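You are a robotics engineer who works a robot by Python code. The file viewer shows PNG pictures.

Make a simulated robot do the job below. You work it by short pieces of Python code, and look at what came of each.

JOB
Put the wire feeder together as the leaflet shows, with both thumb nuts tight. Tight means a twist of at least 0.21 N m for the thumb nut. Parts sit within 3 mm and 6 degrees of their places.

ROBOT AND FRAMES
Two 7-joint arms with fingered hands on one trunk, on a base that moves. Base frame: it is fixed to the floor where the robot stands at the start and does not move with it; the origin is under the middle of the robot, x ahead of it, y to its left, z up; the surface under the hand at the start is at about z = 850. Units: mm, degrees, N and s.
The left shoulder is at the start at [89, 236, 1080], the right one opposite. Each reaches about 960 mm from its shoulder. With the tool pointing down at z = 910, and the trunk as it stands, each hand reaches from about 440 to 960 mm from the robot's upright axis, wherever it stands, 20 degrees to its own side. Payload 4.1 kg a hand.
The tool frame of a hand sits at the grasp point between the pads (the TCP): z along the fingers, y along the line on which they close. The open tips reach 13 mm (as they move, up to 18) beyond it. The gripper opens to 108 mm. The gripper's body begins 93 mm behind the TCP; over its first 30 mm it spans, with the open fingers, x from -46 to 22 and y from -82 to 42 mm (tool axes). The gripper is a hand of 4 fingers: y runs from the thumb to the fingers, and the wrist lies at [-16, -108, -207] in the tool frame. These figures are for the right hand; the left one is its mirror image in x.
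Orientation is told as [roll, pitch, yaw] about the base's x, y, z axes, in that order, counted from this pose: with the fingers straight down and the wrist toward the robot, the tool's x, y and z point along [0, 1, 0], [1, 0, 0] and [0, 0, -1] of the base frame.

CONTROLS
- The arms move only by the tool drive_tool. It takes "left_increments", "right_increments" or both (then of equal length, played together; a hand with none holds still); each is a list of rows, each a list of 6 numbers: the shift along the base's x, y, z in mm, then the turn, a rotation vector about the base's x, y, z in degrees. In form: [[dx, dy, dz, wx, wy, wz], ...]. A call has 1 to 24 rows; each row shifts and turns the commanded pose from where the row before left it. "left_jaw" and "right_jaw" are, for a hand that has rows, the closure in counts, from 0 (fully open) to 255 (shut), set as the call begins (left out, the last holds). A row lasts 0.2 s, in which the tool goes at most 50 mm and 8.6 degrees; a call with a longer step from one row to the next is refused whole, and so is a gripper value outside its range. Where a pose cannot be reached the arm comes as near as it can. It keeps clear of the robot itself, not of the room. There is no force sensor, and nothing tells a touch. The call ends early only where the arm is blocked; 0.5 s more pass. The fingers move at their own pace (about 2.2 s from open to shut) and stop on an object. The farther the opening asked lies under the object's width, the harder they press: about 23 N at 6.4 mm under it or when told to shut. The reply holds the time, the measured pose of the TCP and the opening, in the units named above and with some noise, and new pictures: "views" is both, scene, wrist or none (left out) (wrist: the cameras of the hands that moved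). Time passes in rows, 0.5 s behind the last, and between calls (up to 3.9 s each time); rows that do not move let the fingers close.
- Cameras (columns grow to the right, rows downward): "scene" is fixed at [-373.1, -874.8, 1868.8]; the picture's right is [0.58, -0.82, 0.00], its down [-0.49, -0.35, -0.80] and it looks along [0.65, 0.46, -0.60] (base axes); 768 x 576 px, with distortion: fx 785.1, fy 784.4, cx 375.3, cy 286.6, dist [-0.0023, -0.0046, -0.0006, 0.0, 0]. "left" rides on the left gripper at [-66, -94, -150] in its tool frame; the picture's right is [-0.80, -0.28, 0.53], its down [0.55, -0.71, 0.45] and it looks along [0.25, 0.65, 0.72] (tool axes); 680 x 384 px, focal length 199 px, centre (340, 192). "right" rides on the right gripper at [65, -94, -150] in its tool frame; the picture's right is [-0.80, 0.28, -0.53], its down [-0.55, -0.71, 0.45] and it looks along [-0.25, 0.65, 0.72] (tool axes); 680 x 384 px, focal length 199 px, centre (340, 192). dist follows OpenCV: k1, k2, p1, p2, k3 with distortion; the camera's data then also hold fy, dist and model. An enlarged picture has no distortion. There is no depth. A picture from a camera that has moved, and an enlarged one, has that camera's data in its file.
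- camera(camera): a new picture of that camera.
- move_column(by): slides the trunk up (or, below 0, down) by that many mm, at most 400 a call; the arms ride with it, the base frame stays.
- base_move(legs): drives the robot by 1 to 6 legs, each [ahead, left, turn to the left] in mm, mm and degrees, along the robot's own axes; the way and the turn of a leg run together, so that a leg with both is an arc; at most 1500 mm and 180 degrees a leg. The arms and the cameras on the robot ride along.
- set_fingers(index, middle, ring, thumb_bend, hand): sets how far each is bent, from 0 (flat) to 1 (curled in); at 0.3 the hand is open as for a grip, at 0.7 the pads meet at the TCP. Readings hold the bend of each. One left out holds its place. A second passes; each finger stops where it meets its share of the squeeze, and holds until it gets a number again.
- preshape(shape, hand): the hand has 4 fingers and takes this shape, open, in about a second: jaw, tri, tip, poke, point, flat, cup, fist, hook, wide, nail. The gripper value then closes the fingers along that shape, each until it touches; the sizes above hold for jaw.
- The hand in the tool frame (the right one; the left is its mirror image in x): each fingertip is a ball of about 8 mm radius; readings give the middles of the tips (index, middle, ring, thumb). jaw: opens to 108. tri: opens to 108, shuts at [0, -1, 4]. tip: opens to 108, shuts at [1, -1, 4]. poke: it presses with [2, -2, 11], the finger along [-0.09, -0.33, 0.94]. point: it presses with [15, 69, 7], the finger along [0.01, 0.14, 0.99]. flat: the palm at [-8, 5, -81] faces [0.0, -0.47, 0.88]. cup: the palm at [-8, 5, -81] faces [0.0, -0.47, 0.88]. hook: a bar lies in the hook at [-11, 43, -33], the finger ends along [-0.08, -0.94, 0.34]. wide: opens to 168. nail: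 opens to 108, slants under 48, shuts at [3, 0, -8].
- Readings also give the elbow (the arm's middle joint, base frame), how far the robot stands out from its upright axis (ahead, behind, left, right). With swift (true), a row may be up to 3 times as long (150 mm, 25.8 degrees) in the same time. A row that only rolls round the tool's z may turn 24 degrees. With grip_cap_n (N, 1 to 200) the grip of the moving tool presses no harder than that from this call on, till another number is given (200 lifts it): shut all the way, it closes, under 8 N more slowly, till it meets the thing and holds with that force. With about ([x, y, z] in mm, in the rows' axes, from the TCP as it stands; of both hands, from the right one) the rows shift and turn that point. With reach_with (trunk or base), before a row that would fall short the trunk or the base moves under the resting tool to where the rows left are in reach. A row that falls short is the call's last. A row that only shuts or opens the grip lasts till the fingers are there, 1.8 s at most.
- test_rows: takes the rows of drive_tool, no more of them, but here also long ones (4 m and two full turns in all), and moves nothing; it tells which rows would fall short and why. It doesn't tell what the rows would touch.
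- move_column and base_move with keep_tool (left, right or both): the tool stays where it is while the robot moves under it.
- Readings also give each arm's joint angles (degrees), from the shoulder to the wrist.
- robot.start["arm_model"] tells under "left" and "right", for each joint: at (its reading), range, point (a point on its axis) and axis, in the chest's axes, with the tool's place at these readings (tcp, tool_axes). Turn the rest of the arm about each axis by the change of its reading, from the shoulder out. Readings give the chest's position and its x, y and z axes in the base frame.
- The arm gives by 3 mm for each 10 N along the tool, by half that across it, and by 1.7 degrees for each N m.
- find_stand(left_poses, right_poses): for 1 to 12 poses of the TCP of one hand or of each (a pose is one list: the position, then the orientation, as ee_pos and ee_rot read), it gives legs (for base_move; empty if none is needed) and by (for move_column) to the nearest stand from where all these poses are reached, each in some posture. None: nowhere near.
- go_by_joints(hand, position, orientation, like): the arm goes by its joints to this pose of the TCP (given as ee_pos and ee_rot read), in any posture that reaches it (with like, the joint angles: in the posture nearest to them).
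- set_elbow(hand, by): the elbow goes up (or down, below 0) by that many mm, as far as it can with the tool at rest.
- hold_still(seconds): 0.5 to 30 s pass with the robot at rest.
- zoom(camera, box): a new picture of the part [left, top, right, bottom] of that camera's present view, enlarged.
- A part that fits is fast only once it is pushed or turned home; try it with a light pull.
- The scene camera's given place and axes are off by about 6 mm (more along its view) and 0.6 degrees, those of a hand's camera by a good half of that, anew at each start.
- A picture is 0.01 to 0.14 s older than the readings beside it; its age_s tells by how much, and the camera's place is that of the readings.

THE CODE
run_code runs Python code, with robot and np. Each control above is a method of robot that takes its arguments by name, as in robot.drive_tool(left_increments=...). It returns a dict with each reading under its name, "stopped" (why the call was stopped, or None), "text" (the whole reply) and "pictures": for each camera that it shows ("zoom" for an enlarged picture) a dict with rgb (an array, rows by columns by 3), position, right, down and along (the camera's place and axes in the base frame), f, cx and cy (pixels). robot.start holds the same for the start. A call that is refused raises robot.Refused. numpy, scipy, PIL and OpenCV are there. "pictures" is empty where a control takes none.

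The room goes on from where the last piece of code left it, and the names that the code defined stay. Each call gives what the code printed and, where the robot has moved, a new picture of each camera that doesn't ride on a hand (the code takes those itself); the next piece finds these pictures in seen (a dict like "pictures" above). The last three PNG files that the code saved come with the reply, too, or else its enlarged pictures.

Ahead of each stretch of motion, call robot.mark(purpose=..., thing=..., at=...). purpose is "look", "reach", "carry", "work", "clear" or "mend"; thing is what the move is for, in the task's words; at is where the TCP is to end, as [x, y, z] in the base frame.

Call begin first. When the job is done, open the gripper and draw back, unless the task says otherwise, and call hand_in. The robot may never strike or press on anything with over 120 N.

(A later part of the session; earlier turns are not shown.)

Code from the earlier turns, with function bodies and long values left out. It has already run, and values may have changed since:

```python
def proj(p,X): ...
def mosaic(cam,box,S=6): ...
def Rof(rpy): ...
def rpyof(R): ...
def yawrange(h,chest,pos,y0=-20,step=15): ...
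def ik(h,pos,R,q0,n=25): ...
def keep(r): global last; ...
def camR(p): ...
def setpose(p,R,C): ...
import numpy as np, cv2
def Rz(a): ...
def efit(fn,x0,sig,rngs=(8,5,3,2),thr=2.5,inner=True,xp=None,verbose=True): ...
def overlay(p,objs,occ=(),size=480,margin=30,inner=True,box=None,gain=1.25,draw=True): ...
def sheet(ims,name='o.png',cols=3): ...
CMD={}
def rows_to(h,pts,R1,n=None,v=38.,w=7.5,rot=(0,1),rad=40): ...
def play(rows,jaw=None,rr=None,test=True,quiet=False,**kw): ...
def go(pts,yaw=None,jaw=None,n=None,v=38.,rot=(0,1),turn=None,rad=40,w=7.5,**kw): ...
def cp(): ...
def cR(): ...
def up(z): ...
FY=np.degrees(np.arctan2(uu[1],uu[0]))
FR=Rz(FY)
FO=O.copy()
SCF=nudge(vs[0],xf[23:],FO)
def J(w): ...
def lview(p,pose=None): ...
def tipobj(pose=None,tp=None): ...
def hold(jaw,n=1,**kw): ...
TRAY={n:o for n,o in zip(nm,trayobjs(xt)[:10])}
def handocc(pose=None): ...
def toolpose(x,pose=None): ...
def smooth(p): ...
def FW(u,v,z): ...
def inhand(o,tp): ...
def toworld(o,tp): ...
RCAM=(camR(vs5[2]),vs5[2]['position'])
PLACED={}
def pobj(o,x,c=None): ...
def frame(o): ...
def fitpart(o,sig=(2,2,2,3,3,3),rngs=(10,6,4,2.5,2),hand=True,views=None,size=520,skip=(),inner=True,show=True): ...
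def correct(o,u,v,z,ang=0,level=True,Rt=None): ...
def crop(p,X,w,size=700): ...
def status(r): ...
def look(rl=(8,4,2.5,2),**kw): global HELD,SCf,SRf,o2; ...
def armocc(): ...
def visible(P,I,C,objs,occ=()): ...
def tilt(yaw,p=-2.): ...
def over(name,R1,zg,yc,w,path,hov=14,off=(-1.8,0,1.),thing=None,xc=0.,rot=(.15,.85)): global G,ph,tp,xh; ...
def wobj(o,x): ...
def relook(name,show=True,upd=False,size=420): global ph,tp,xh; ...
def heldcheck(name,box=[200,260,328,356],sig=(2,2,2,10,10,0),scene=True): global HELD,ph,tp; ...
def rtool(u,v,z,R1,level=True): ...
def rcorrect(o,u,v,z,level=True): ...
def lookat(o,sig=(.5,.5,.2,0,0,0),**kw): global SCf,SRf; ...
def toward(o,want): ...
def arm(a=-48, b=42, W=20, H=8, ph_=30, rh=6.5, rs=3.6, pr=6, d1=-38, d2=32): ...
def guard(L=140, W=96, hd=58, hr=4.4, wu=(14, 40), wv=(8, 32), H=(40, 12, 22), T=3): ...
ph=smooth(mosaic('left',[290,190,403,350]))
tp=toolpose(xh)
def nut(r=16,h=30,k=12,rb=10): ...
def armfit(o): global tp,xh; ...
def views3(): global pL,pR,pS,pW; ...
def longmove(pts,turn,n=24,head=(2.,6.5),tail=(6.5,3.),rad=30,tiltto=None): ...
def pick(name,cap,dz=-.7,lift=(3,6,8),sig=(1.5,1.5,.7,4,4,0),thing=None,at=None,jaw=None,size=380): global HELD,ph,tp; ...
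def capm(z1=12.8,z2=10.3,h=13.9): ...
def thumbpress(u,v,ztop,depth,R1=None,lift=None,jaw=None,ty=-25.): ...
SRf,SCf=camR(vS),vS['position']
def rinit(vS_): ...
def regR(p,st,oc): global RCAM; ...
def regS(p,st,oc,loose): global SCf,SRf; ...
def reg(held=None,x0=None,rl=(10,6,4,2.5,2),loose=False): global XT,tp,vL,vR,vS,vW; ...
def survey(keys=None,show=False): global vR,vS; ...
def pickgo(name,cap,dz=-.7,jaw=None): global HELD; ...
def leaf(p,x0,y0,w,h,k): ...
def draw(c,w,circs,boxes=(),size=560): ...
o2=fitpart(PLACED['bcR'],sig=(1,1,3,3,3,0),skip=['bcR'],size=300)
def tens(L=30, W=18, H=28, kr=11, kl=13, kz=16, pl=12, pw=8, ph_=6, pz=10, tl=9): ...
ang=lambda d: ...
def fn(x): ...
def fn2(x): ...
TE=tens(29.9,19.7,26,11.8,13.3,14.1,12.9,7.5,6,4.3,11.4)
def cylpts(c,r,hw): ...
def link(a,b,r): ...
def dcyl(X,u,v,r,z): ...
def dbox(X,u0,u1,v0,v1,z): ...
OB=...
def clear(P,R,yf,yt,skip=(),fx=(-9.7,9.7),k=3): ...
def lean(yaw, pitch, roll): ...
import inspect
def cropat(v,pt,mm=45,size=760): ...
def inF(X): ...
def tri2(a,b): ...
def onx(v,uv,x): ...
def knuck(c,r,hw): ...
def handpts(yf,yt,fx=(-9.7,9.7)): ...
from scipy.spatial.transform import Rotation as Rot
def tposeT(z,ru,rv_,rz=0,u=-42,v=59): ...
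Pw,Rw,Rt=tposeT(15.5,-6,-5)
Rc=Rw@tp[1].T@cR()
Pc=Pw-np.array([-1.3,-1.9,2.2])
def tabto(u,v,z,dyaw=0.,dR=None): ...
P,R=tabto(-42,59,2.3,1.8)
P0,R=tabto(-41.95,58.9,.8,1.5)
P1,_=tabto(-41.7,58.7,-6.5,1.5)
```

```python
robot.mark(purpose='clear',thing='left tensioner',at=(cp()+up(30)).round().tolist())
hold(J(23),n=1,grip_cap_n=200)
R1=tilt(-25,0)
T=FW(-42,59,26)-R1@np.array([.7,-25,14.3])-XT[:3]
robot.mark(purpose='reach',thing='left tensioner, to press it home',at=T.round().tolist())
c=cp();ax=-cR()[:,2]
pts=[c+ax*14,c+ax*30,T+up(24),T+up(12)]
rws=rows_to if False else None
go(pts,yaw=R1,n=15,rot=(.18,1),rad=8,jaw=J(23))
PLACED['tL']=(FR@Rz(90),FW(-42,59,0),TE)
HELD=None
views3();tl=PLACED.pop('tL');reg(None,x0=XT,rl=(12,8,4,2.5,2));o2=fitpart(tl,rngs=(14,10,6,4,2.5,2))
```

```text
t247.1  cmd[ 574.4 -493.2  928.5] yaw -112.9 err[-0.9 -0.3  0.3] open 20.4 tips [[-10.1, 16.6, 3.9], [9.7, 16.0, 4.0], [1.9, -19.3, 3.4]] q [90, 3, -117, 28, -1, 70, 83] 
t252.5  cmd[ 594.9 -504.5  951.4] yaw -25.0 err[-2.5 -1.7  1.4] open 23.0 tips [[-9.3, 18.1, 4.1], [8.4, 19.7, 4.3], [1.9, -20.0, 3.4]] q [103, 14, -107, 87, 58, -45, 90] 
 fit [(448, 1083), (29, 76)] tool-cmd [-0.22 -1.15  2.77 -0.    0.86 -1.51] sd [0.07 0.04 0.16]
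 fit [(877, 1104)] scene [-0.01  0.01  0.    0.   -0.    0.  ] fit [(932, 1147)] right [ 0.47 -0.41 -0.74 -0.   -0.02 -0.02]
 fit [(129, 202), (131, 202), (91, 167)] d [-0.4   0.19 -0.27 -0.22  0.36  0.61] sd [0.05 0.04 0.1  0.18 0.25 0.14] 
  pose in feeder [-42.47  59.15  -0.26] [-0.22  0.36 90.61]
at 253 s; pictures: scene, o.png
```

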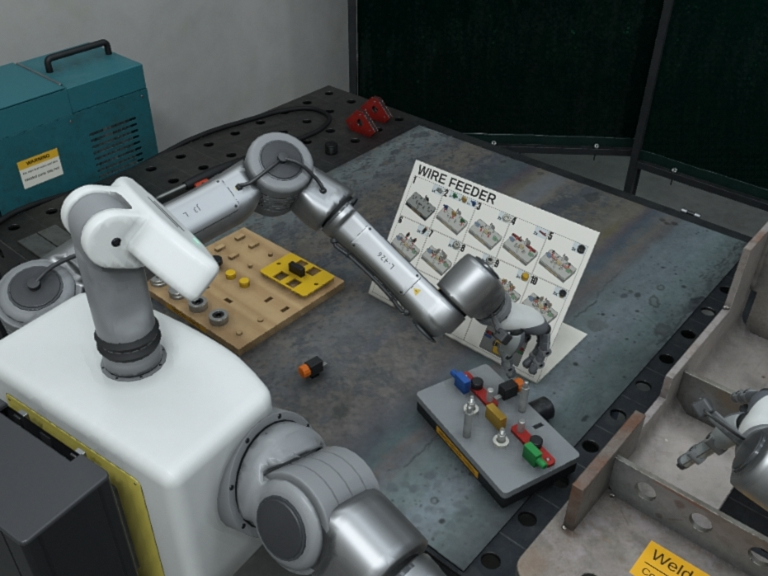

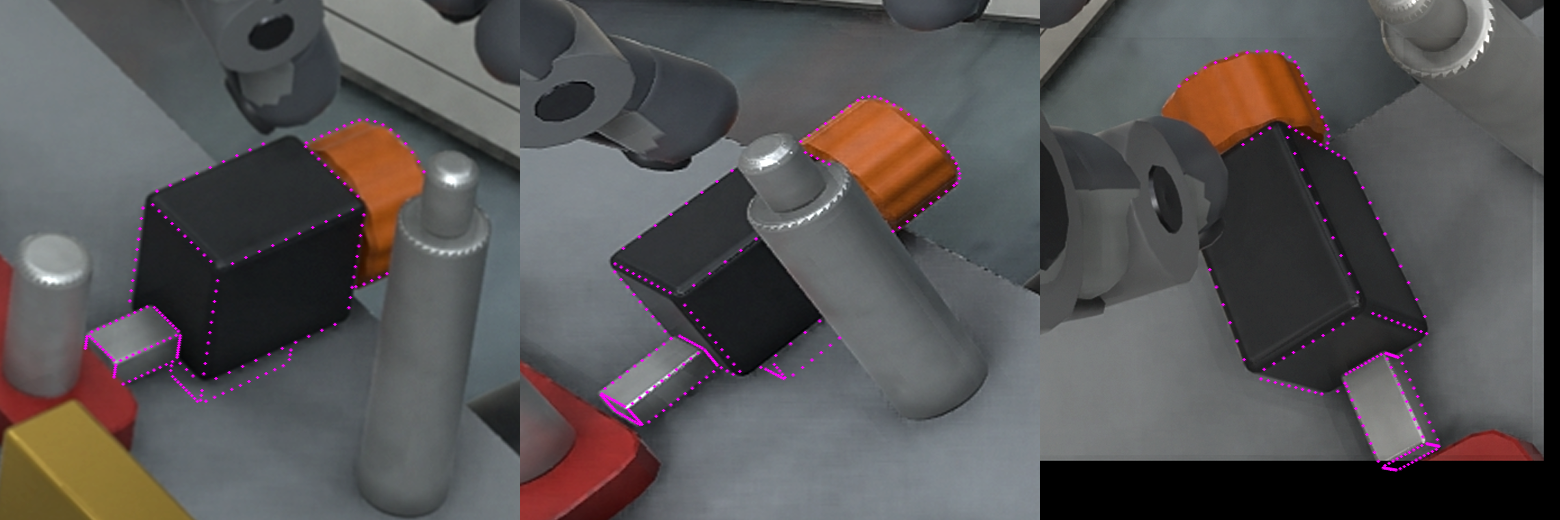

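```python
PLACED['tL']=o2
robot.mark(purpose='work',thing='press left tensioner home',at=(cp()-up(20)).round().tolist())
T=FW(-42,59,26)-cR()@np.array([.7,-22.5,14.3])-XT[:3]
go([T+up(4),T+up(1)],n=2,quiet=True);play([[0,0,-2.5,0,0,0]]*4)
views3();tl=PLACED.pop('tL');reg(None,x0=XT+[0,0,7,0,0,0],rl=(12,8,4,2.5,2),loose=True);o2=fitpart(tl,rngs=(6,4,2.5,2));PLACED['tL']=o2
OB['tL']=('b',-52,-32,44,88,26)
# plan: right tensioner
t1=TRAY['t1'];print(t1[1],rpyof(t1[0]@Rof([0,0,0])) if False else np.degrees(np.arctan2(t1[0][1,0],t1[0][0,0])))
```

```text
t254.6  cmd[ 592.  -504.4  929.7] yaw -25.0 err[-3.  -1.   8.7] open 22.2 tips [[-9.3, 18.1, 4.1], [8.4, 19.7, 4.3], [0.1, -19.1, 2.4]] q [101, 13, -107, 86, 57, -45, 90] 
 fit [(374, 1086), (34, 89)] tool-cmd [-1.    0.25  9.54 -0.22  1.09 -1.45] sd [0.05 0.03 0.15]
 fit [(851, 1100)] scene [-0.86  1.34 -0.17 -0.96 -0.64 -0.  ] fit [(838, 1146)] right [ 0.63 -0.16 -0.5   0.03 -0.06 -0.3 ]
 fit [(60, 177), (124, 189), (114, 189)] d [-0.98 -0.42 -1.09 -2.03  0.62  1.28] sd [0.06 0.04 0.12 0.2  0.26 0.14] 
  pose in feeder [-43.55  58.37  -1.34] [-2.27  0.95 91.9 ]
[ 452.12 -155.89  866.2 ] 164.6
at 263 s; pictures: scene, o.png
```

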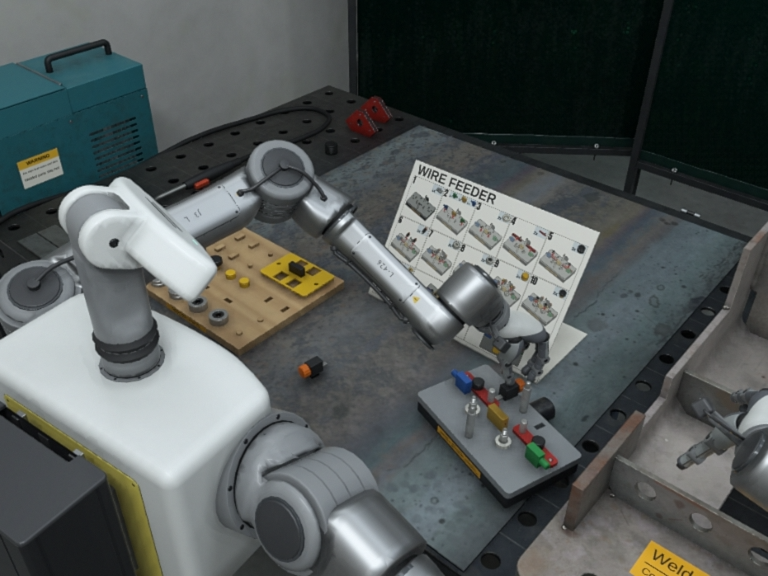

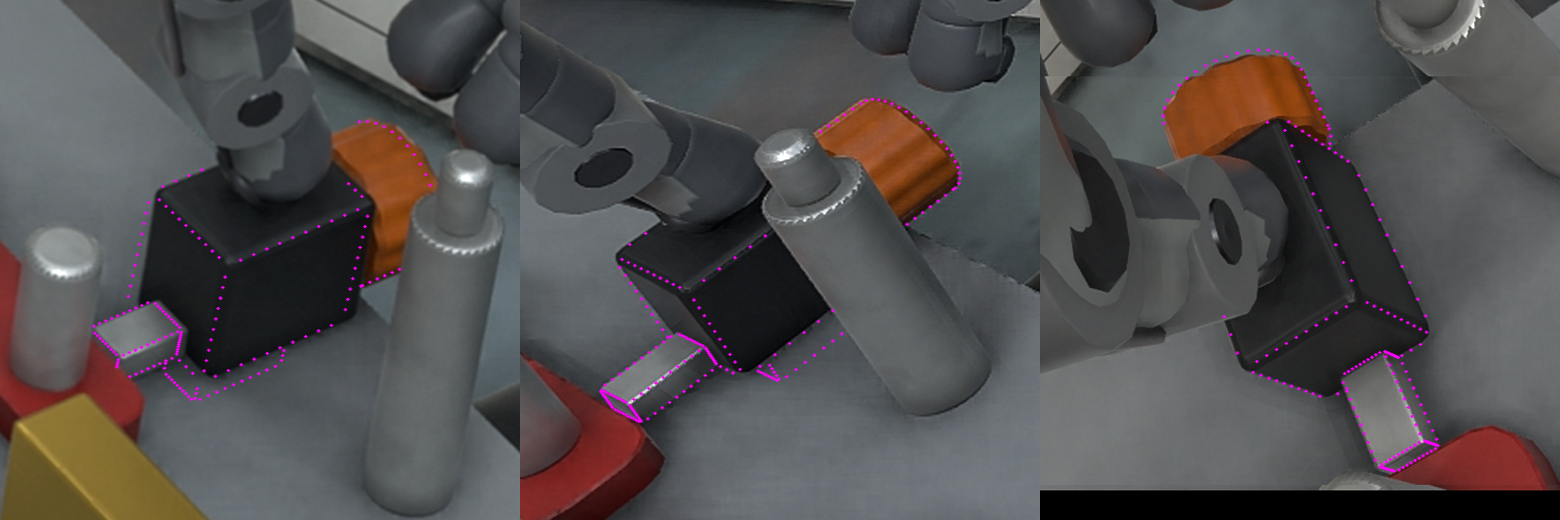

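```python
PLACED['tL']=(FR@Rz(90.3),FW(-42.3,59.1,-.2),TE)
def gripT(ln,rl,zb,dv=0.):
    """tool pose relative to the tensioner's frame turned so that its long axis is v (feeder axes); zb: mean ball height"""
    R0=FR.T@tilt(FY,0)
    R=Rot.from_rotvec(np.radians([rl,0,0])).as_matrix()@Rot.from_rotvec(np.radians([0,ln,0])).as_matrix()@R0
    return np.array([0,dv,zb])-R@np.array([0,-2,3.5]),R
def placeT(g,z,u=42,v=59):
    return FW(u,v,z)+FR@g[0],FR@g[1]
for rl in (0,15,20,25,30,35):
    print(rl,[ (ln,clear(*placeT(gripT(ln,rl,16),4),13.5,-18,k=1)[0]) for ln in (0,4,8,12,17)])
g=gripT(8,28,16);print(g,rpyof(FR@g[1]))
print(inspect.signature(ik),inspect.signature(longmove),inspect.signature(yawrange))
```

```text
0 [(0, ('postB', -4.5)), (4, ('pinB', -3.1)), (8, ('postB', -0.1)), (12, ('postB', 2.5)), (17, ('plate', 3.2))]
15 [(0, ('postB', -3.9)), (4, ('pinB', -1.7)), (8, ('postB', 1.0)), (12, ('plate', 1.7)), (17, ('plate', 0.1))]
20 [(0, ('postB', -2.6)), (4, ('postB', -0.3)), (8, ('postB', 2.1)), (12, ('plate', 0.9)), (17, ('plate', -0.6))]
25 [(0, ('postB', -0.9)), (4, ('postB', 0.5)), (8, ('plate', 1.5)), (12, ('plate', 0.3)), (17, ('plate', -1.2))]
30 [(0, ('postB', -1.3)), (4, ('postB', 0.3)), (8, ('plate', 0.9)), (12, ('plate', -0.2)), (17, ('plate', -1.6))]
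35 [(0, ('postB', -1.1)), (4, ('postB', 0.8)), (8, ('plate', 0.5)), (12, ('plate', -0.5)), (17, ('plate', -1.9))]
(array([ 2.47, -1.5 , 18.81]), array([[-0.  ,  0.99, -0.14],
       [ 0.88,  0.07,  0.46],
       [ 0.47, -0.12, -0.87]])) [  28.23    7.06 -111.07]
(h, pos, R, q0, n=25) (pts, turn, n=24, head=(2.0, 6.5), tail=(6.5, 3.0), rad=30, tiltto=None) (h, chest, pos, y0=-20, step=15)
at 263 s; pictures: none, as the robot has not moved
```

```python
R1=lean(74.6,17,0)
print(rpyof(FR@gripT(17,0,16)[1]),rpyof(lean(FY,17,0)))
zg=866.2+15.5-(R1@np.array([0,-2,3.5]))[2];print(zg)
c=cp();g0=np.r_[TRAY['t1'][1][:2],zg]
robot.mark(purpose='clear',thing='left tensioner',at=(c+up(50)).round().tolist())
path_=[c+up(35),c+up(70)+[-20,50,0],g0+up(75)+[15,-45,0]]
over('t1',R1,zg,-2,42,path_,hov=16,thing='second tensioner',rot=(.12,.88))
```

```text
[   0.     17.   -114.85] [   0.     17.   -114.85]
884.4623232364252
t268.1  cmd[ 454.7 -152.9  899.5] yaw 74.6 err[-1.6 -0.4  2. ] open 41.1 tips [[-9.6, 28.0, 4.6], [9.0, 27.7, 4.0], [2.1, -29.1, 3.1]] q [90, 50, -103, 131, 74, -83, 173] 
 fit [(149, 313), (75, 174)] tool-cmd [-2.41  1.15  1.59 -0.03  0.33 -0.81 -0.01  0.01] [0.19 0.19 0.36]
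at 268 s; pictures: scene, o.png
```

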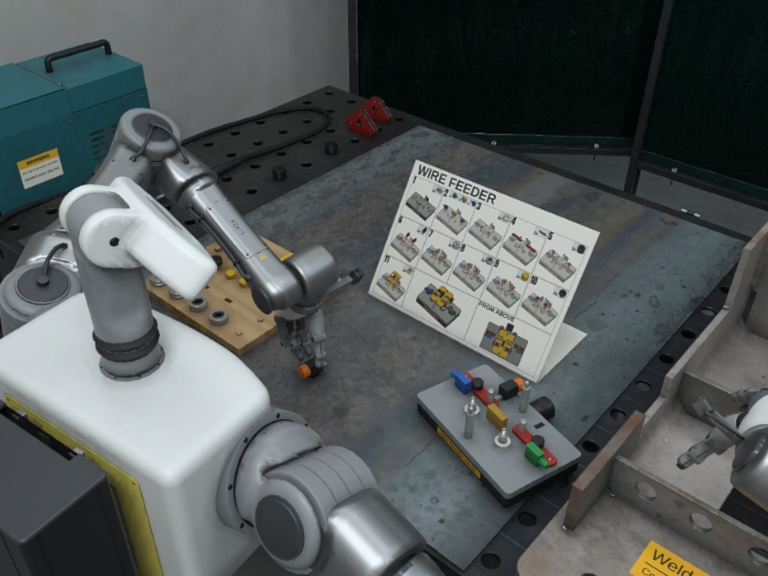

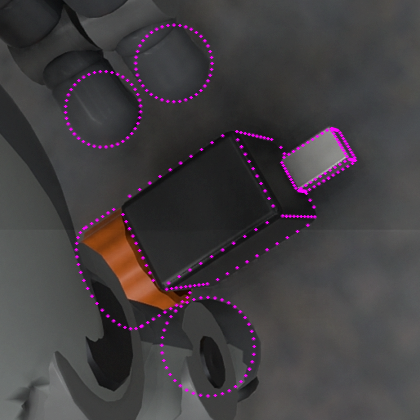

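```python
survey(show=True)
```

```text
fit [(245, 287)] scene [ 0.64  0.64  0.11  0.93  0.61 -0.96] fit [(253, 292)] right [ 0.29 -0.15 -0.58 -0.01 -0.01 -0.01]
feeder moved [ 1.36 -1.77 -0.32] [-0.01 -0.07  1.08]
 fit [(68, 81), (73, 90)] brass [0.74 0.14 0.64] [ 0.65 -0.43 -0.29]
 fit [(85, 112), (79, 103)] blue [-95.88   0.02   0.1 ] [  0.38  -0.17 179.78]
 fit [(95, 118), (86, 114)] green [96.01 -0.16  0.6 ] [-0.24 -0.22  1.2 ]
 fit [(31, 54), (52, 68)] spL [-41.95 -19.56   0.01] [  0.13   0.48 114.87]
 fit [(42, 69), (57, 68)] spR [ 41.64 -19.84   0.12] [  0.09   0.56 114.85]
 fit [(80, 98), (95, 109)] armR [80.46 20.26  0.4 ] [ 0.26 -0.38  0.22]
 fit [(69, 78), (93, 107)] armL [-79.67  19.91   0.36] [  0.16   0.19 179.02]
 fit [(75, 79), (94, 105)] bcR [80.13 20.12  9.57] [-0.79 -1.28 -0.01]
 fit [(97, 104), (77, 83)] bcL [-80.11  19.92   8.09] [-0.93 -0.75 -0.03]
 fit [(135, 195), (135, 195)] tL [-41.88  58.46   0.63] [ 0.66  0.31 89.36]
at 268 s; pictures: sv.png
```

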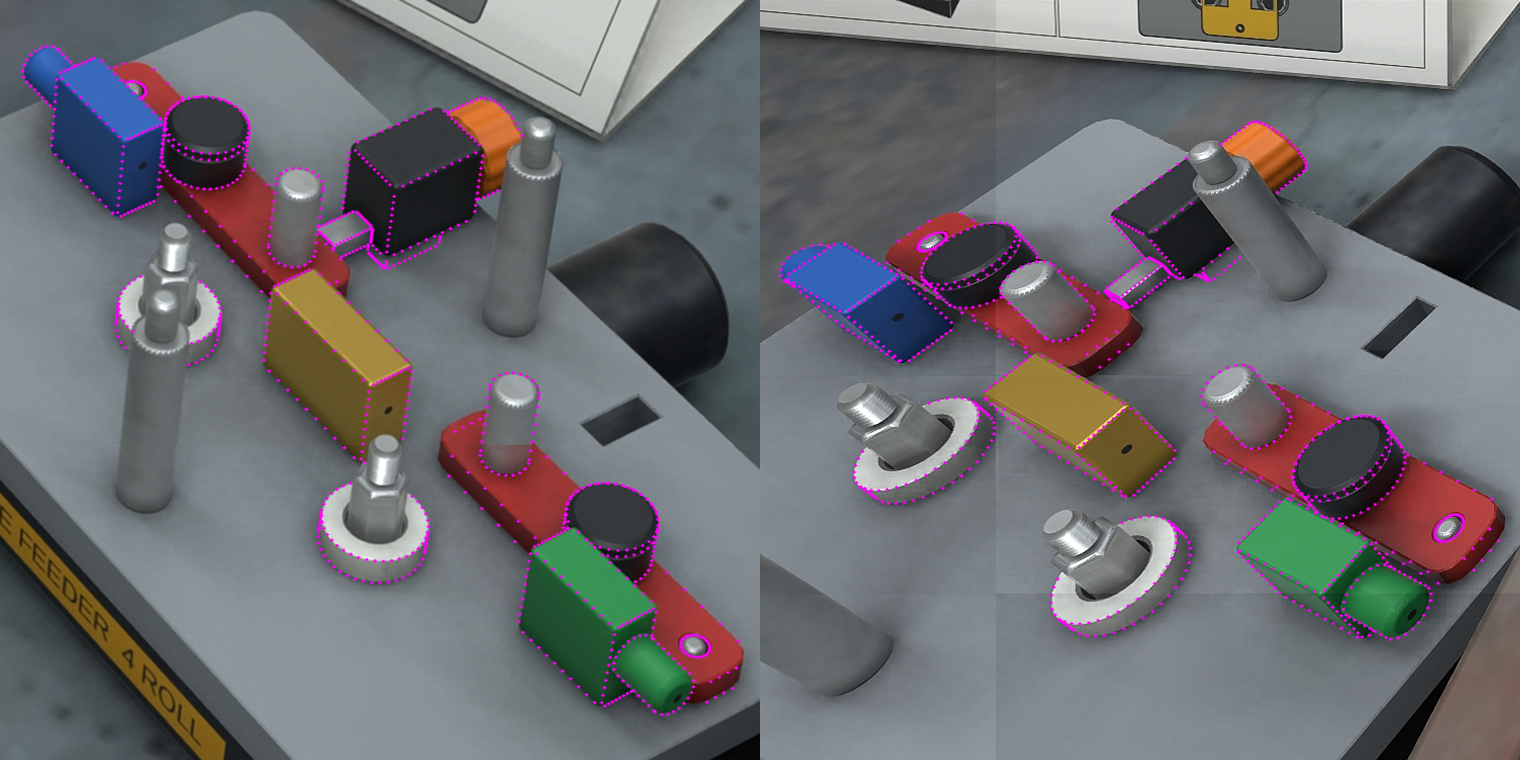

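```python
def rebase():
    global FO,FR,FY,SRf,SCf,RCAM
    Rr=SRf@camR(SCF).T;d=-(SCf-FO-Rr@(SCF['position']-FO));a=-np.degrees(Rot.from_matrix(Rr).as_rotvec())[2];d[2]=0
    Q=Rz(a);O=FO.copy();T=lambda X:O+d+Q@(np.array(X)-O)
    for k,o in PLACED.items(): PLACED[k]=(Q@o[0],T(o[1]),o[2])
    SRf,SCf=Q@SRf,T(SCf);RCAM=(Q@RCAM[0],T(RCAM[1]));FO=O+d;FR=Q@FR;FY+=a;print('rebased',d,a,FO,FY)
rebase();print(FW(0,0,0),FW(100,0,0),FO+FR@[100,0,0])
survey(keys=[])
pickgo('t1',5,dz=-.3)
sheet([overlay(lview(ph,tp),[toworld(HELD,tp),tipobj(tp)],size=420)])
print(last['left_opening'],last['left_fingertips'])
```

```text
rebased [ 1.36 -1.77  0.  ] 1.0834092559189357 [ 501.87 -510.47  901.16] -113.76603647705765
[ 501.87 -510.47  901.16] [ 461.57 -601.99  901.16] [ 461.57 -601.99  901.16]
 fit [(245, 286)] scene [ 0.02  0.02 -0.01  0.01  0.01 -0.01] fit [(250, 290)] right [ 0.28 -0.16 -0.57 -0.02 -0.02 -0.  ]
feeder moved [ 0.01  0.01 -0.31] [-0.02 -0.07  0.01]
t271.6  cmd[ 455.3 -154.1  882.6] yaw 74.6 err[-1.9 -0.3  2. ] open 17.4 tips [[-9.9, 14.9, 5.4], [10.0, 16.3, 4.1], [-0.1, -18.1, 3.4]] q [87, 49, -102, 129, 72, -84, 173] 
 fit [(73, 208), (38, 138)] tool-cmd [-2.89  2.31 -0.73  0.1   0.13 -0.03  0.14 -0.2 ] [0.72 0.84 0.74]
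in hand [-1.    0.51 16.2 ]
17.4 [[-9.9, 14.9, 5.4], [10.0, 16.3, 4.1], [27.5, -5.7, -67.8], [-0.1, -18.1, 3.4]]
at 272 s; pictures: scene, o.png
```

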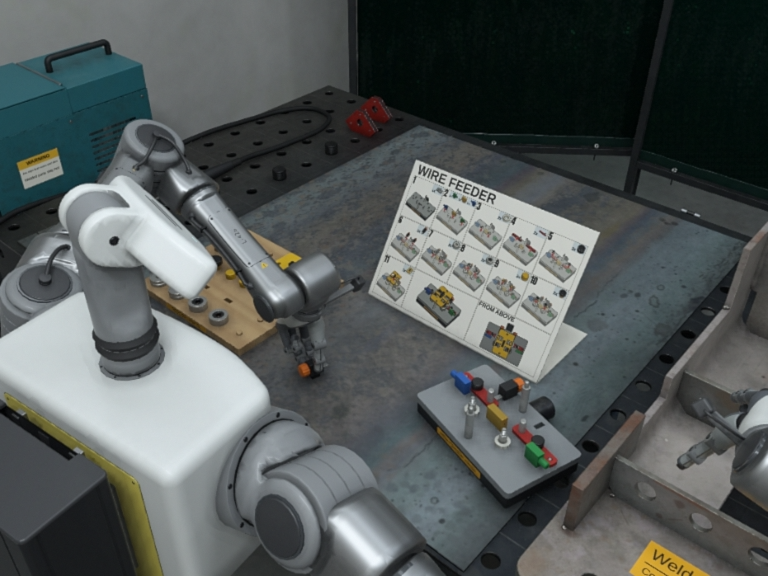

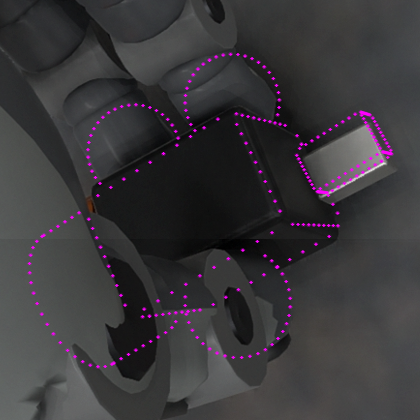

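```python
xh=np.array([-2.4,1.,1.7,0,.3,-.5]);tp=toolpose(xh)
o=(t1[0],t1[1],t1[2])
pc=robot.camera(camera='scene')['pictures']['scene'];px=np.ravel(proj(setpose(pc,SRf,SCf),t1[1]+up(12)))
ps=setpose(smooth(mosaic('scene',[int(px[0]-35),int(px[1]-35),int(px[0]+35),int(px[1]+35)])),SRf,SCf)
vh=lview(ph,tp)
best=[]
ax=tp[1][:,0]
for a in (0,-5,-10,5,10):
    Q=Rot.from_rotvec(np.radians(a)*ax).as_matrix();c=t1[1]+up(15);o=(Q@t1[0],c+Q@(t1[1]-c),t1[2])
    x,sd=efit(lambda x:[(v,[pobj(o,x)],[handocc(tp)]) for v in(vh,ps)],np.zeros(6),[2,2,2,4,4,4],rngs=(10,6,4,2.5,2));o3=pobj(o,x);print(a,o3[1]-t1[1],np.degrees(Rot.from_matrix(t1[0].T@o3[0]).as_rotvec()));best.append(o3)
sheet([overlay(v,[best[k]],[handocc(tp)],size=380) for k in (0,2,4) for v in (vh,ps)],'k.png',cols=4)
```

```text
fit [(58, 141), (116, 150)] 0 [ 0.38 -1.6   1.39] [ 4.59 -0.97 -5.66]
 fit [(39, 137), (83, 142)] -5 [0.96 0.22 1.56] [-0.99 -0.63 -4.18]
 fit [(28, 138), (72, 127)] -10 [2.39 2.66 1.99] [-8.1   1.49 -3.02]
 fit [(67, 141), (118, 156)] 5 [ 0.03 -2.21  1.53] [ 7.43 -1.1  -4.99]
 fit [(67, 141), (115, 156)] 10 [-0.01 -2.26  1.58] [ 7.56 -1.17 -4.86]
at 272 s; pictures: k.png
```

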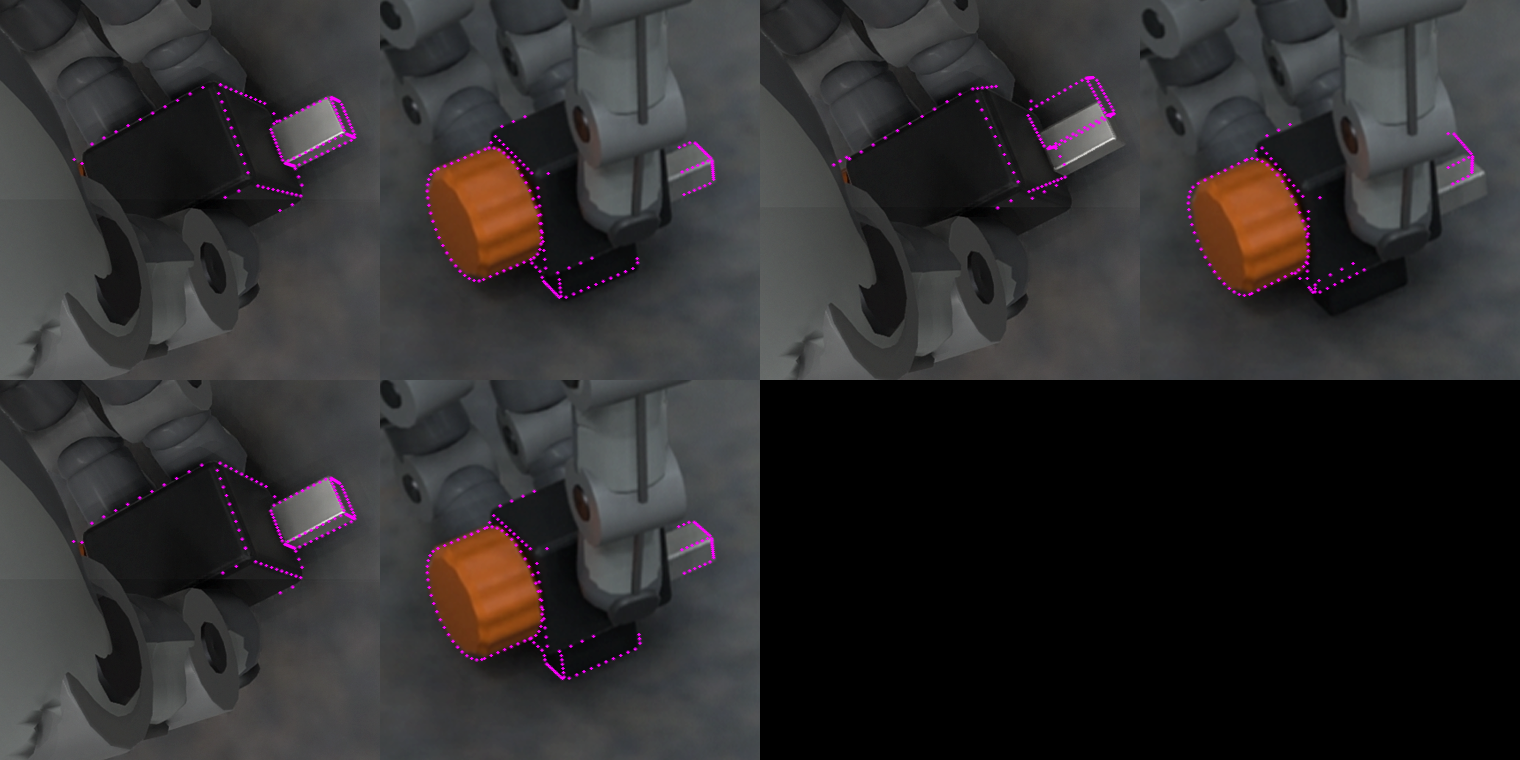

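```python
o2=best[4];HELD=inhand(o2,tp);print(HELD[1])
for ru in (0,4):
  for rv_ in (0,3,5):
    print(ru,rv_,[clear(*tposeT(z,ru,rv_,u=42)[:2],15.5,-18,k=1)[0] for z in (30,14,7,4,1)], rpyof(tposeT(4,ru,rv_,u=42)[1]))
Pw,Rw,Rt=tposeT(40,0,3.5,u=42);print(Pw,inF(Pw),rpyof(Rw),clear(Pw,Rw,15.5,-18))
import dis
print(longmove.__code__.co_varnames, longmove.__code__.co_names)
```

```text
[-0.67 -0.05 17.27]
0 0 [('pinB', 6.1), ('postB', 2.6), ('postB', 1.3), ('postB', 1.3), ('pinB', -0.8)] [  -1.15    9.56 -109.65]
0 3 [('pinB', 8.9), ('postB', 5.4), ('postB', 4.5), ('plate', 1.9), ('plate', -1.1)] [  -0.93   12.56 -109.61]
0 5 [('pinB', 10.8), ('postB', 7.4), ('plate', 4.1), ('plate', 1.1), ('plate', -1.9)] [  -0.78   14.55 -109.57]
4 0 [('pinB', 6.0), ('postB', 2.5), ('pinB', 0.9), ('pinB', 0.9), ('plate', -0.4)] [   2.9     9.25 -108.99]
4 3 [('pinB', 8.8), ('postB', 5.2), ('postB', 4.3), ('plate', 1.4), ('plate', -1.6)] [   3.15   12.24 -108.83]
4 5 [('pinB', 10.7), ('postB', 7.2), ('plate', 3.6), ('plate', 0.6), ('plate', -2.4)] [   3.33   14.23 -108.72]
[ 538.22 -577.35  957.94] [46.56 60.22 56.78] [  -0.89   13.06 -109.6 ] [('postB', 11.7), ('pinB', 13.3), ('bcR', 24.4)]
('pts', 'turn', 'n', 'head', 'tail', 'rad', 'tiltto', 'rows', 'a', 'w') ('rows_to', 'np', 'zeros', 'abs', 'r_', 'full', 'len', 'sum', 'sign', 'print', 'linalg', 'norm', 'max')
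at 272 s; pictures: none, as the robot has not moved
```

```python
def turnrows(pts,R1,turn,n=24,rad=30,lo=.06,hi=.95):
    """rows along pts; the yaw turns by about `turn` and the tilt blends over to R1"""
    base=np.array(rows_to(pts,n=n,rad=rad)) if False else np.array(longmove(pts,np.sign(turn)*100.,n=n,rad=rad))
    R0=cR();y0=rpyof(R0)[2];y1=rpyof(R1)[2];T=(y1-y0)+360*np.round((turn-(y1-y0))/360)
    w=np.ones(n);w[0]=0;w[1]=.35;w[2]=.8;w[-1]=.25;w[-2]=.7;s=np.cumsum(w)/w.sum()
    A=Rz(-y0)@R0;B=Rz(-y1)@R1;dv=Rot.from_matrix(B@A.T).as_rotvec();Rp=R0
    for i in range(n):
        Ri=Rz(y0+T*s[i])@Rot.from_rotvec(dv*s[i]).as_matrix()@A;base[i,3:]=np.degrees(Rot.from_matrix(Ri@Rp.T).as_rotvec());Rp=Ri
    print('max step',np.linalg.norm(base[:,:3],axis=1).max().round(1),np.linalg.norm(base[:,3:],axis=1).max().round(2));return base
Pw,Rw,Rt=tposeT(40,0,3,u=42);Rc=Rw@tp[1].T@cR();Pc=Pw-np.array([-1.,-1.5,2.])
c=cp();rows=turnrows([np.r_[c[:2],1012],np.r_[Pc[:2],1018],Pc],Rc,-184,rad=45)
print(np.round(rows,1))
print(robot.test_rows(left_increments=rows.tolist())['text'][:600])
```

```text
max 27.328776934290598 6.5
max step 27.3 8.7
[[  0.    0.    5.5   0.   -0.   -0. ]
 [  0.    0.   16.4   0.1  -0.   -3. ]
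 [  0.    0.   27.3   0.1  -0.1  -7. ]
 [  0.    0.   27.3   0.2  -0.2  -8.7]
 [  0.5  -2.6  27.1   0.1  -0.2  -8.7]
 [  3.3 -16.5  20.6   0.1  -0.2  -8.7]
 [  5.2 -25.9   5.8   0.1  -0.2  -8.7]
 [  5.3 -26.8   0.4   0.   -0.2  -8.7]
 [  5.3 -26.8   0.4   0.   -0.2  -8.7]
 [  5.3 -26.8   0.4  -0.   -0.2  -8.7]
 [  5.3 -26.8   0.4  -0.1  -0.2  -8.7]
 [  5.3 -26.8   0.4  -0.1  -0.2  -8.7]
 [  5.3 -26.8   0.4  -0.1  -0.2  -8.7]
 [  5.3 -26.8   0.4  -0.1  -0.2  -8.7]
 [  5.3 -26.8   0.4  -0.2  -0.1  -8.7]
 [  5.3 -26.8   0.4  -0.2  -0.1  -8.7]
 [  5.3 -26.8   0.4  -0.2  -0.1  -8.7]
 [  5.3 -26.8   0.4  -0.2  -0.1  -8.7]
 [  5.3 -26.8   0.4  -0.2  -0.   -8.7]
 [  5.3 -26.7  -1.   -0.2   0.   -8.7]
 [  4.6 -23.2 -12.1  -0.2   0.   -8.7]
 [  1.   -5.1 -26.2  -0.2   0.1  -8.7]
 [  0.    0.  -16.4  -0.1   0.1  -6.1]
 [  0.    0.   -5.5  -0.    0.   -2.2]]
every row is in reach
left fingertips at the last pose, as now bent (base frame): [[523.0, -586.0, 950.0], [541.0, -594.0, 950.0], [562.0, -596.0, 1026.0], [544.0, -560.0, 959.0]]
at 272 s; pictures: scene
```

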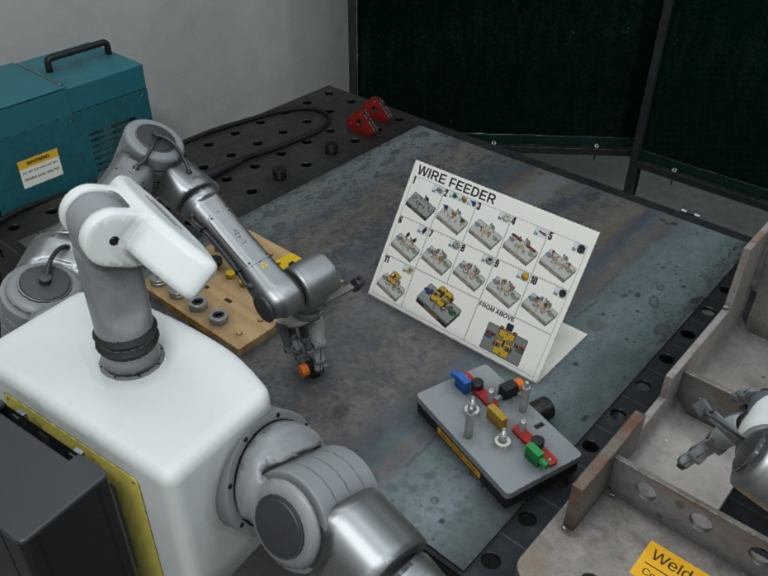

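```python
def turnrows(pts,R1,turn,n=24,rad=30,w0=(0,.5,.9),w1=(.8,.35)):
    """rows along pts; the yaw turns by about `turn` and the tilt blends over to R1"""
    base=np.array(longmove(pts,np.sign(turn)*10.,n=n,rad=rad))
    R0=cR();y0=rpyof(R0)[2];y1=rpyof(R1)[2];T=(y1-y0)+360*np.round((turn-(y1-y0))/360)
    w=np.ones(n);w[:len(w0)]=w0;w[-len(w1):]=w1;s=np.cumsum(w)/w.sum()
    A=Rz(-y0)@R0;B=Rz(-y1)@R1;dv=Rot.from_matrix(B@A.T).as_rotvec();Rp=R0
    for i in range(n):
        Ri=Rz(y0+T*s[i])@Rot.from_rotvec(dv*s[i]).as_matrix()@A;base[i,3:]=np.degrees(Rot.from_matrix(Ri@Rp.T).as_rotvec());Rp=Ri
    print('max step',np.linalg.norm(base[:,:3],axis=1).max().round(1),np.linalg.norm(base[:,3:],axis=1).max().round(2));return base
def sweep(rows,yf,yt,skip=(),sub=2):
    P,R=cp().copy(),cR().copy();out=[]
    for i,r_ in enumerate(np.array(rows)):
        for k in range(sub):
            P=P+r_[:3]/sub;R=Rot.from_rotvec(np.radians(r_[3:]/sub)).as_matrix()@R
            if np.linalg.norm(inF(P)[:2])<230: out.append((i,)+clear(P+XT[:3]*0+[-1,-1,2],R,yf,yt,skip=skip,k=1)[0])
    return sorted(out,key=lambda t:t[2])[:3]
rows=turnrows([np.r_[c[:2],1015],np.r_[Pc[:2],1022],Pc],Rc,-184,rad=35)
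sw=sweep(rows,15.5,-18);print(sw)
if sw[0][2]>6:
    robot.mark(purpose='carry',thing='tensioner to the right slot',at=(Pw-up(35)).round().tolist())
    play(rows);XT=np.array([-1,-1.5,2,0,0,-.7]);look(rl=(12,8,4,2.5,2),rngs=(14,10,6,4,2.5,2));print(clear(tp[0],tp[1],15.5,-18))
```

```text
max 27.878836207017912 6.5
max step 27.9 8.52
[(22, 'postB', 10.8), (23, 'postB', 10.9), (23, 'postB', 11.0)]
t277.2  cmd[ 539.3 -575.6  956. ] yaw -109.2 err[-1.6 -4.9  0.5] open 17.6 tips [[-10.0, 15.3, 4.0], [10.0, 16.3, 4.1], [-0.1, -18.1, 3.4]] q [96, -10, -72, 37, 108, -72, -50] 
 fit [(923, 1147), (255, 352)] tool-cmd [-0.97 -3.69  2.35  0.1   0.96 -2.38] sd [0.05 0.03 0.08]
 fit [(1026, 1273)] scene [-0.   -0.01  0.   -0.    0.    0.01] fit [(1030, 1256)] right [ 0.28 -0.59 -0.63 -0.02 -0.02 -0.01]
 fit [(130, 167), (58, 105), (71, 140)] d [ 0.37  0.96 -2.3   2.06  1.01  0.85] sd [0.06 0.04 0.08 0.2  0.3  0.2 ] 
  pose in feeder [44.86 60.98 38.05] [ 0.87  3.65 88.94]
  in hand [ 0.73  0.67 19.4 ]
[('postB', 13.6), ('pinB', 14.5), ('bcR', 24.4)]
at 277 s; pictures: scene, o.png
```

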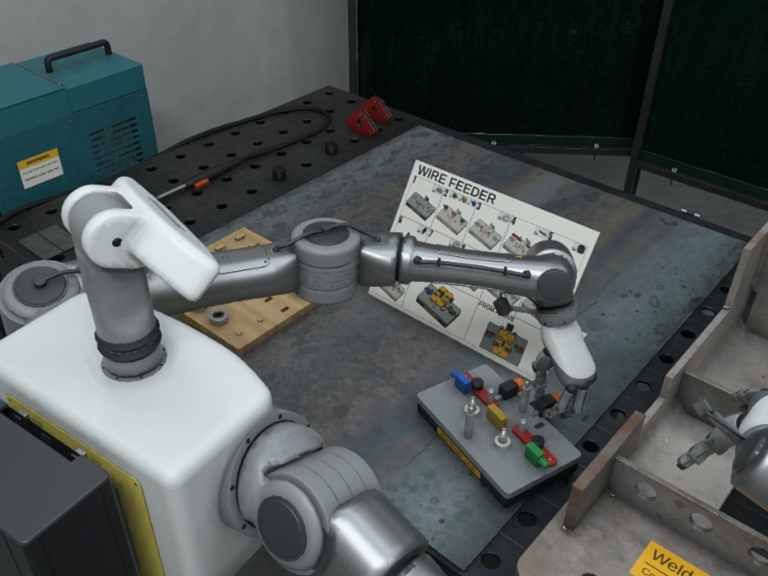

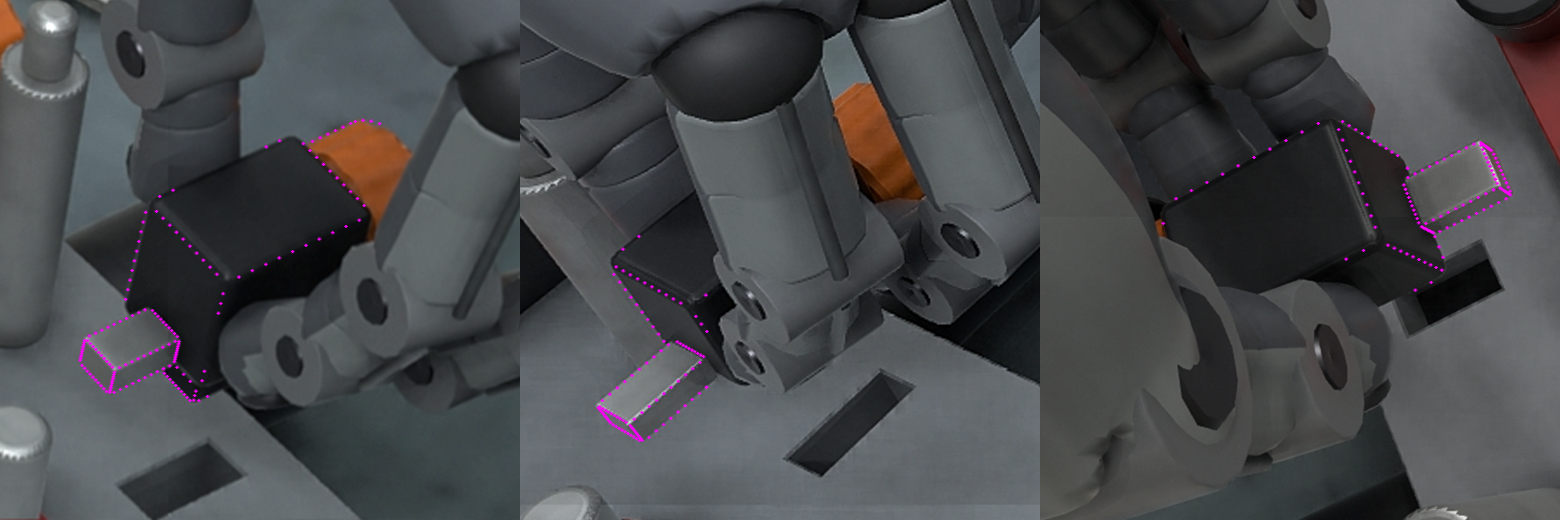

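```python
Pw,Rw,Rt=tposeT(14,0,2.5,u=42);print([clear(*tposeT(z,0,2.5,u=42)[:2],15.5,-18,k=2) for z in (14,7,4,2)])
P,R=tabto(42,59,3.2,dR=Rt@o2[0].T)
go([P+up(8),P],yaw=R,n=5,rot=(0,.6))
look(rl=(8,4,2.5,2),rngs=(8,5,3,2));print(clear(tp[0],tp[1],15.5,-18),'tab bottom',inF(o2[1]+o2[0]@[0,0,-11.4]))
```

```text
[[('postB', 4.3), ('pinB', 5.4)], [('postB', 3.1), ('pinB', 3.9)], [('postB', 2.8), ('pinB', 3.7)], [('plate', 2.2), ('postB', 2.7)]]
t278.9  cmd[ 538.9 -572.4  932.6] yaw -108.3 err[-0.8 -2.   3.3] open 17.5 tips [[-10.3, 13.9, 4.7], [10.0, 16.3, 4.1], [-0.1, -18.1, 3.4]] q [93, -10, -72, 38, 107, -71, -50] 
 fit [(707, 1078), (174, 274)] tool-cmd [-0.64 -2.16  3.94  0.51  0.6  -2.43] sd [0.03 0.03 0.08]
 fit [(992, 1234)] scene [-0. -0.  0. -0.  0.  0.] fit [(975, 1214)] right [ 0.25 -0.6  -0.54 -0.03 -0.02 -0.01]
 fit [(119, 145), (76, 104), (71, 139)] d [-0.26 -0.28  0.33  1.2   0.45 -0.46] sd [0.06 0.03 0.08 0.18 0.33 0.2 ] 
  pose in feeder [40.44 58.66 16.54] [ 1.34  3.51 89.49]
  in hand [ 0.67  0.27 19.15]
[('postB', 3.6), ('pinB', 4.6), ('plate', 16.2)] tab bottom [39.74 58.93  5.16]
at 279 s; pictures: scene, o.png
```

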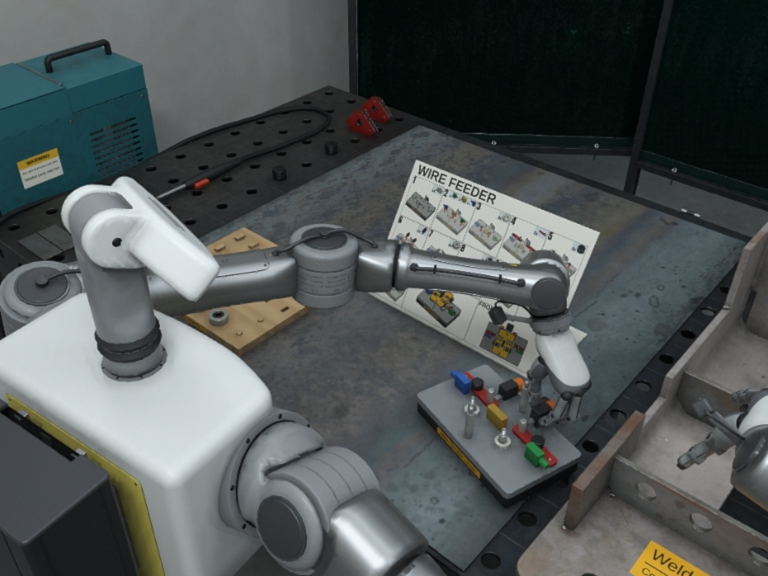

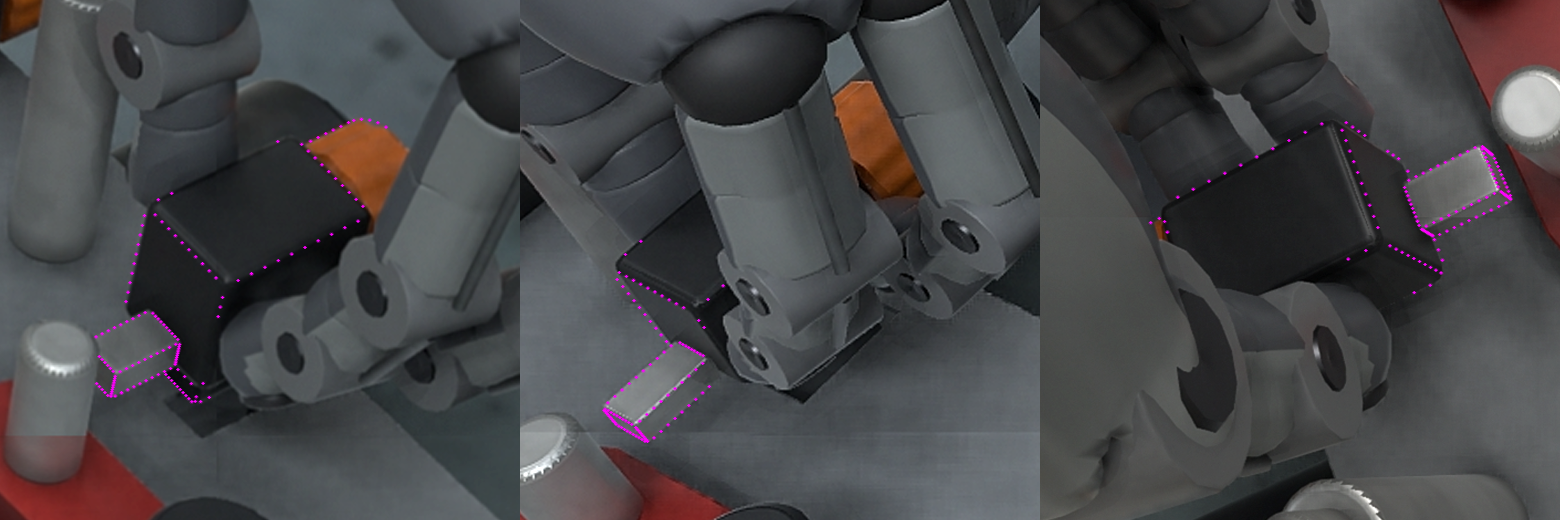

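```python
P,R=tabto(42,59,2.2,dR=Rot.from_rotvec(FR@np.radians([-.8,-.5,.3])).as_matrix())
go([P],yaw=R,n=2)
look(rl=(6,4,2.5,2),rngs=(5,3,2));print(clear(tp[0],tp[1],15.5,-18),'tab bottom',inF(o2[1]+o2[0]@[0,0,-11.4]))
```

```text
t279.9  cmd[ 538.6 -574.5  929.6] yaw -108.2 err[-0.5 -1.6  0.2] open 16.8 tips [[-10.3, 13.9, 4.7], [10.0, 16.3, 4.1], [-0.1, -18.1, 3.4]] q [94, -13, -70, 30, 108, -73, -53] 
 fit [(815, 1051), (224, 272)] tool-cmd [-0.22 -2.31  2.75  0.15  1.03 -2.84] sd [0.02 0.02 0.07]
 fit [(991, 1238)] scene [-0. -0.  0. -0.  0.  0.] fit [(976, 1215)] right [ 0.32 -0.42 -0.59 -0.05  0.01 -0.01]
 fit [(115, 156), (85, 103), (65, 138)] d [ 0.13  0.09 -0.17  0.22  0.38 -0.22] sd [0.07 0.03 0.08 0.18 0.3  0.22] 
  pose in feeder [42.78 59.41 12.2 ] [ 0.51  2.93 89.18]
  in hand [ 0.81  0.37 19.29]
[('postB', 4.3), ('pinB', 5.2), ('plate', 12.1)] tab bottom [42.19 59.51  0.81]
at 280 s; pictures: scene, o.png
```

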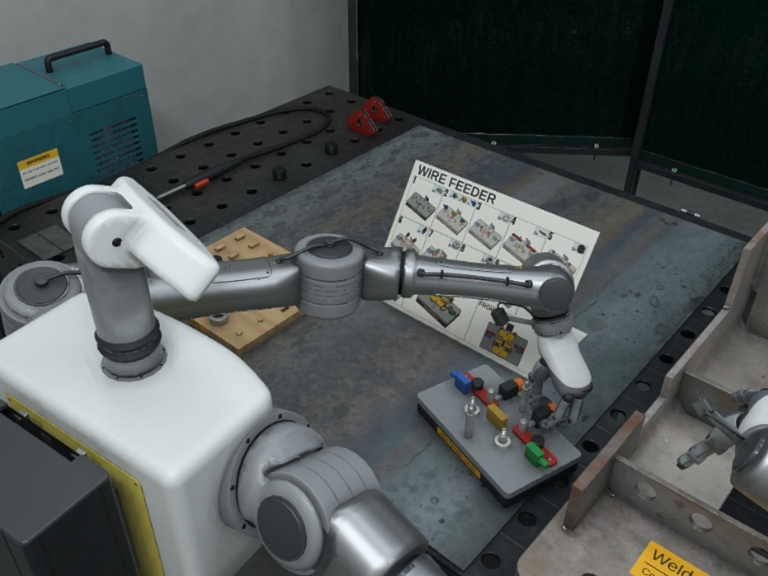

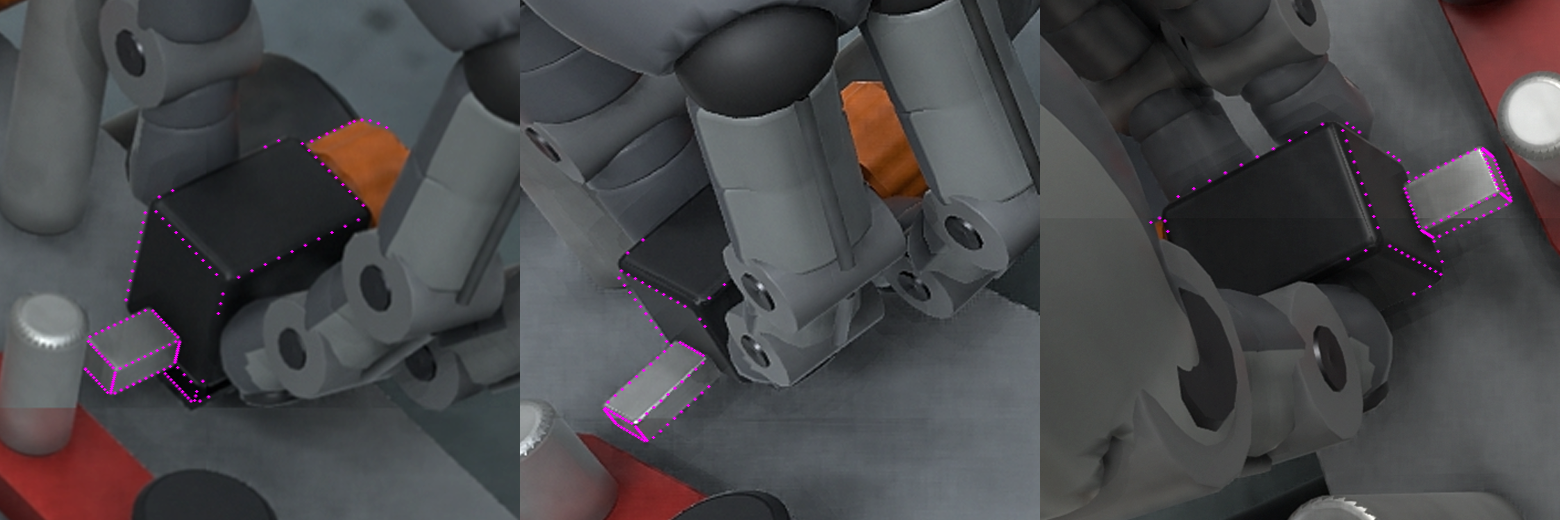

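```python
dR=Rot.from_rotvec(FR@np.radians([0,-.5,.5])).as_matrix()
P0,R=tabto(42,59,.3,dR=dR);P1,_=tabto(41.8,59,-8.5,dR=dR)
go([P0,P1],yaw=R,n=5,rad=.3,rot=(0,.4))
look(rl=(6,4,2.5,2),rngs=(8,5,3,2));print(clear(tp[0],tp[1],15.5,-18),'tab bottom',inF(o2[1]+o2[0]@[0,0,-11.4]))
```

```text
t281.6  cmd[ 538.4 -573.7  920.4] yaw -107.7 err[ 0.3 -1.9  2. ] open 16.7 tips [[-10.0, 13.9, 3.6], [9.2, 17.0, 4.2], [1.3, -18.3, 2.7]] q [93, -13, -70, 30, 107, -72, -53] 
 fit [(759, 998), (186, 247)] tool-cmd [-0.12 -3.36  3.05  0.06  1.01 -2.86] sd [0.02 0.02 0.05]
 fit [(963, 1228)] scene [-0.  0.  0. -0.  0. -0.] fit [(981, 1217)] right [ 0.33 -0.49 -0.54 -0.03  0.   -0.01]
 fit [(93, 150), (93, 107), (70, 142)] d [-0.44 -0.14 -0.45 -1.9   1.16  0.24] sd [0.06 0.03 0.09 0.21 0.32 0.2 ] 
  pose in feeder [42.58 58.95  2.76] [-1.4   3.52 89.93]
  in hand [ 0.41 -0.2  19.86]
[('postB', 2.9), ('plate', 3.3), ('pinB', 3.6)] tab bottom [41.88 58.68 -8.61]
at 282 s; pictures: scene, o.png
```

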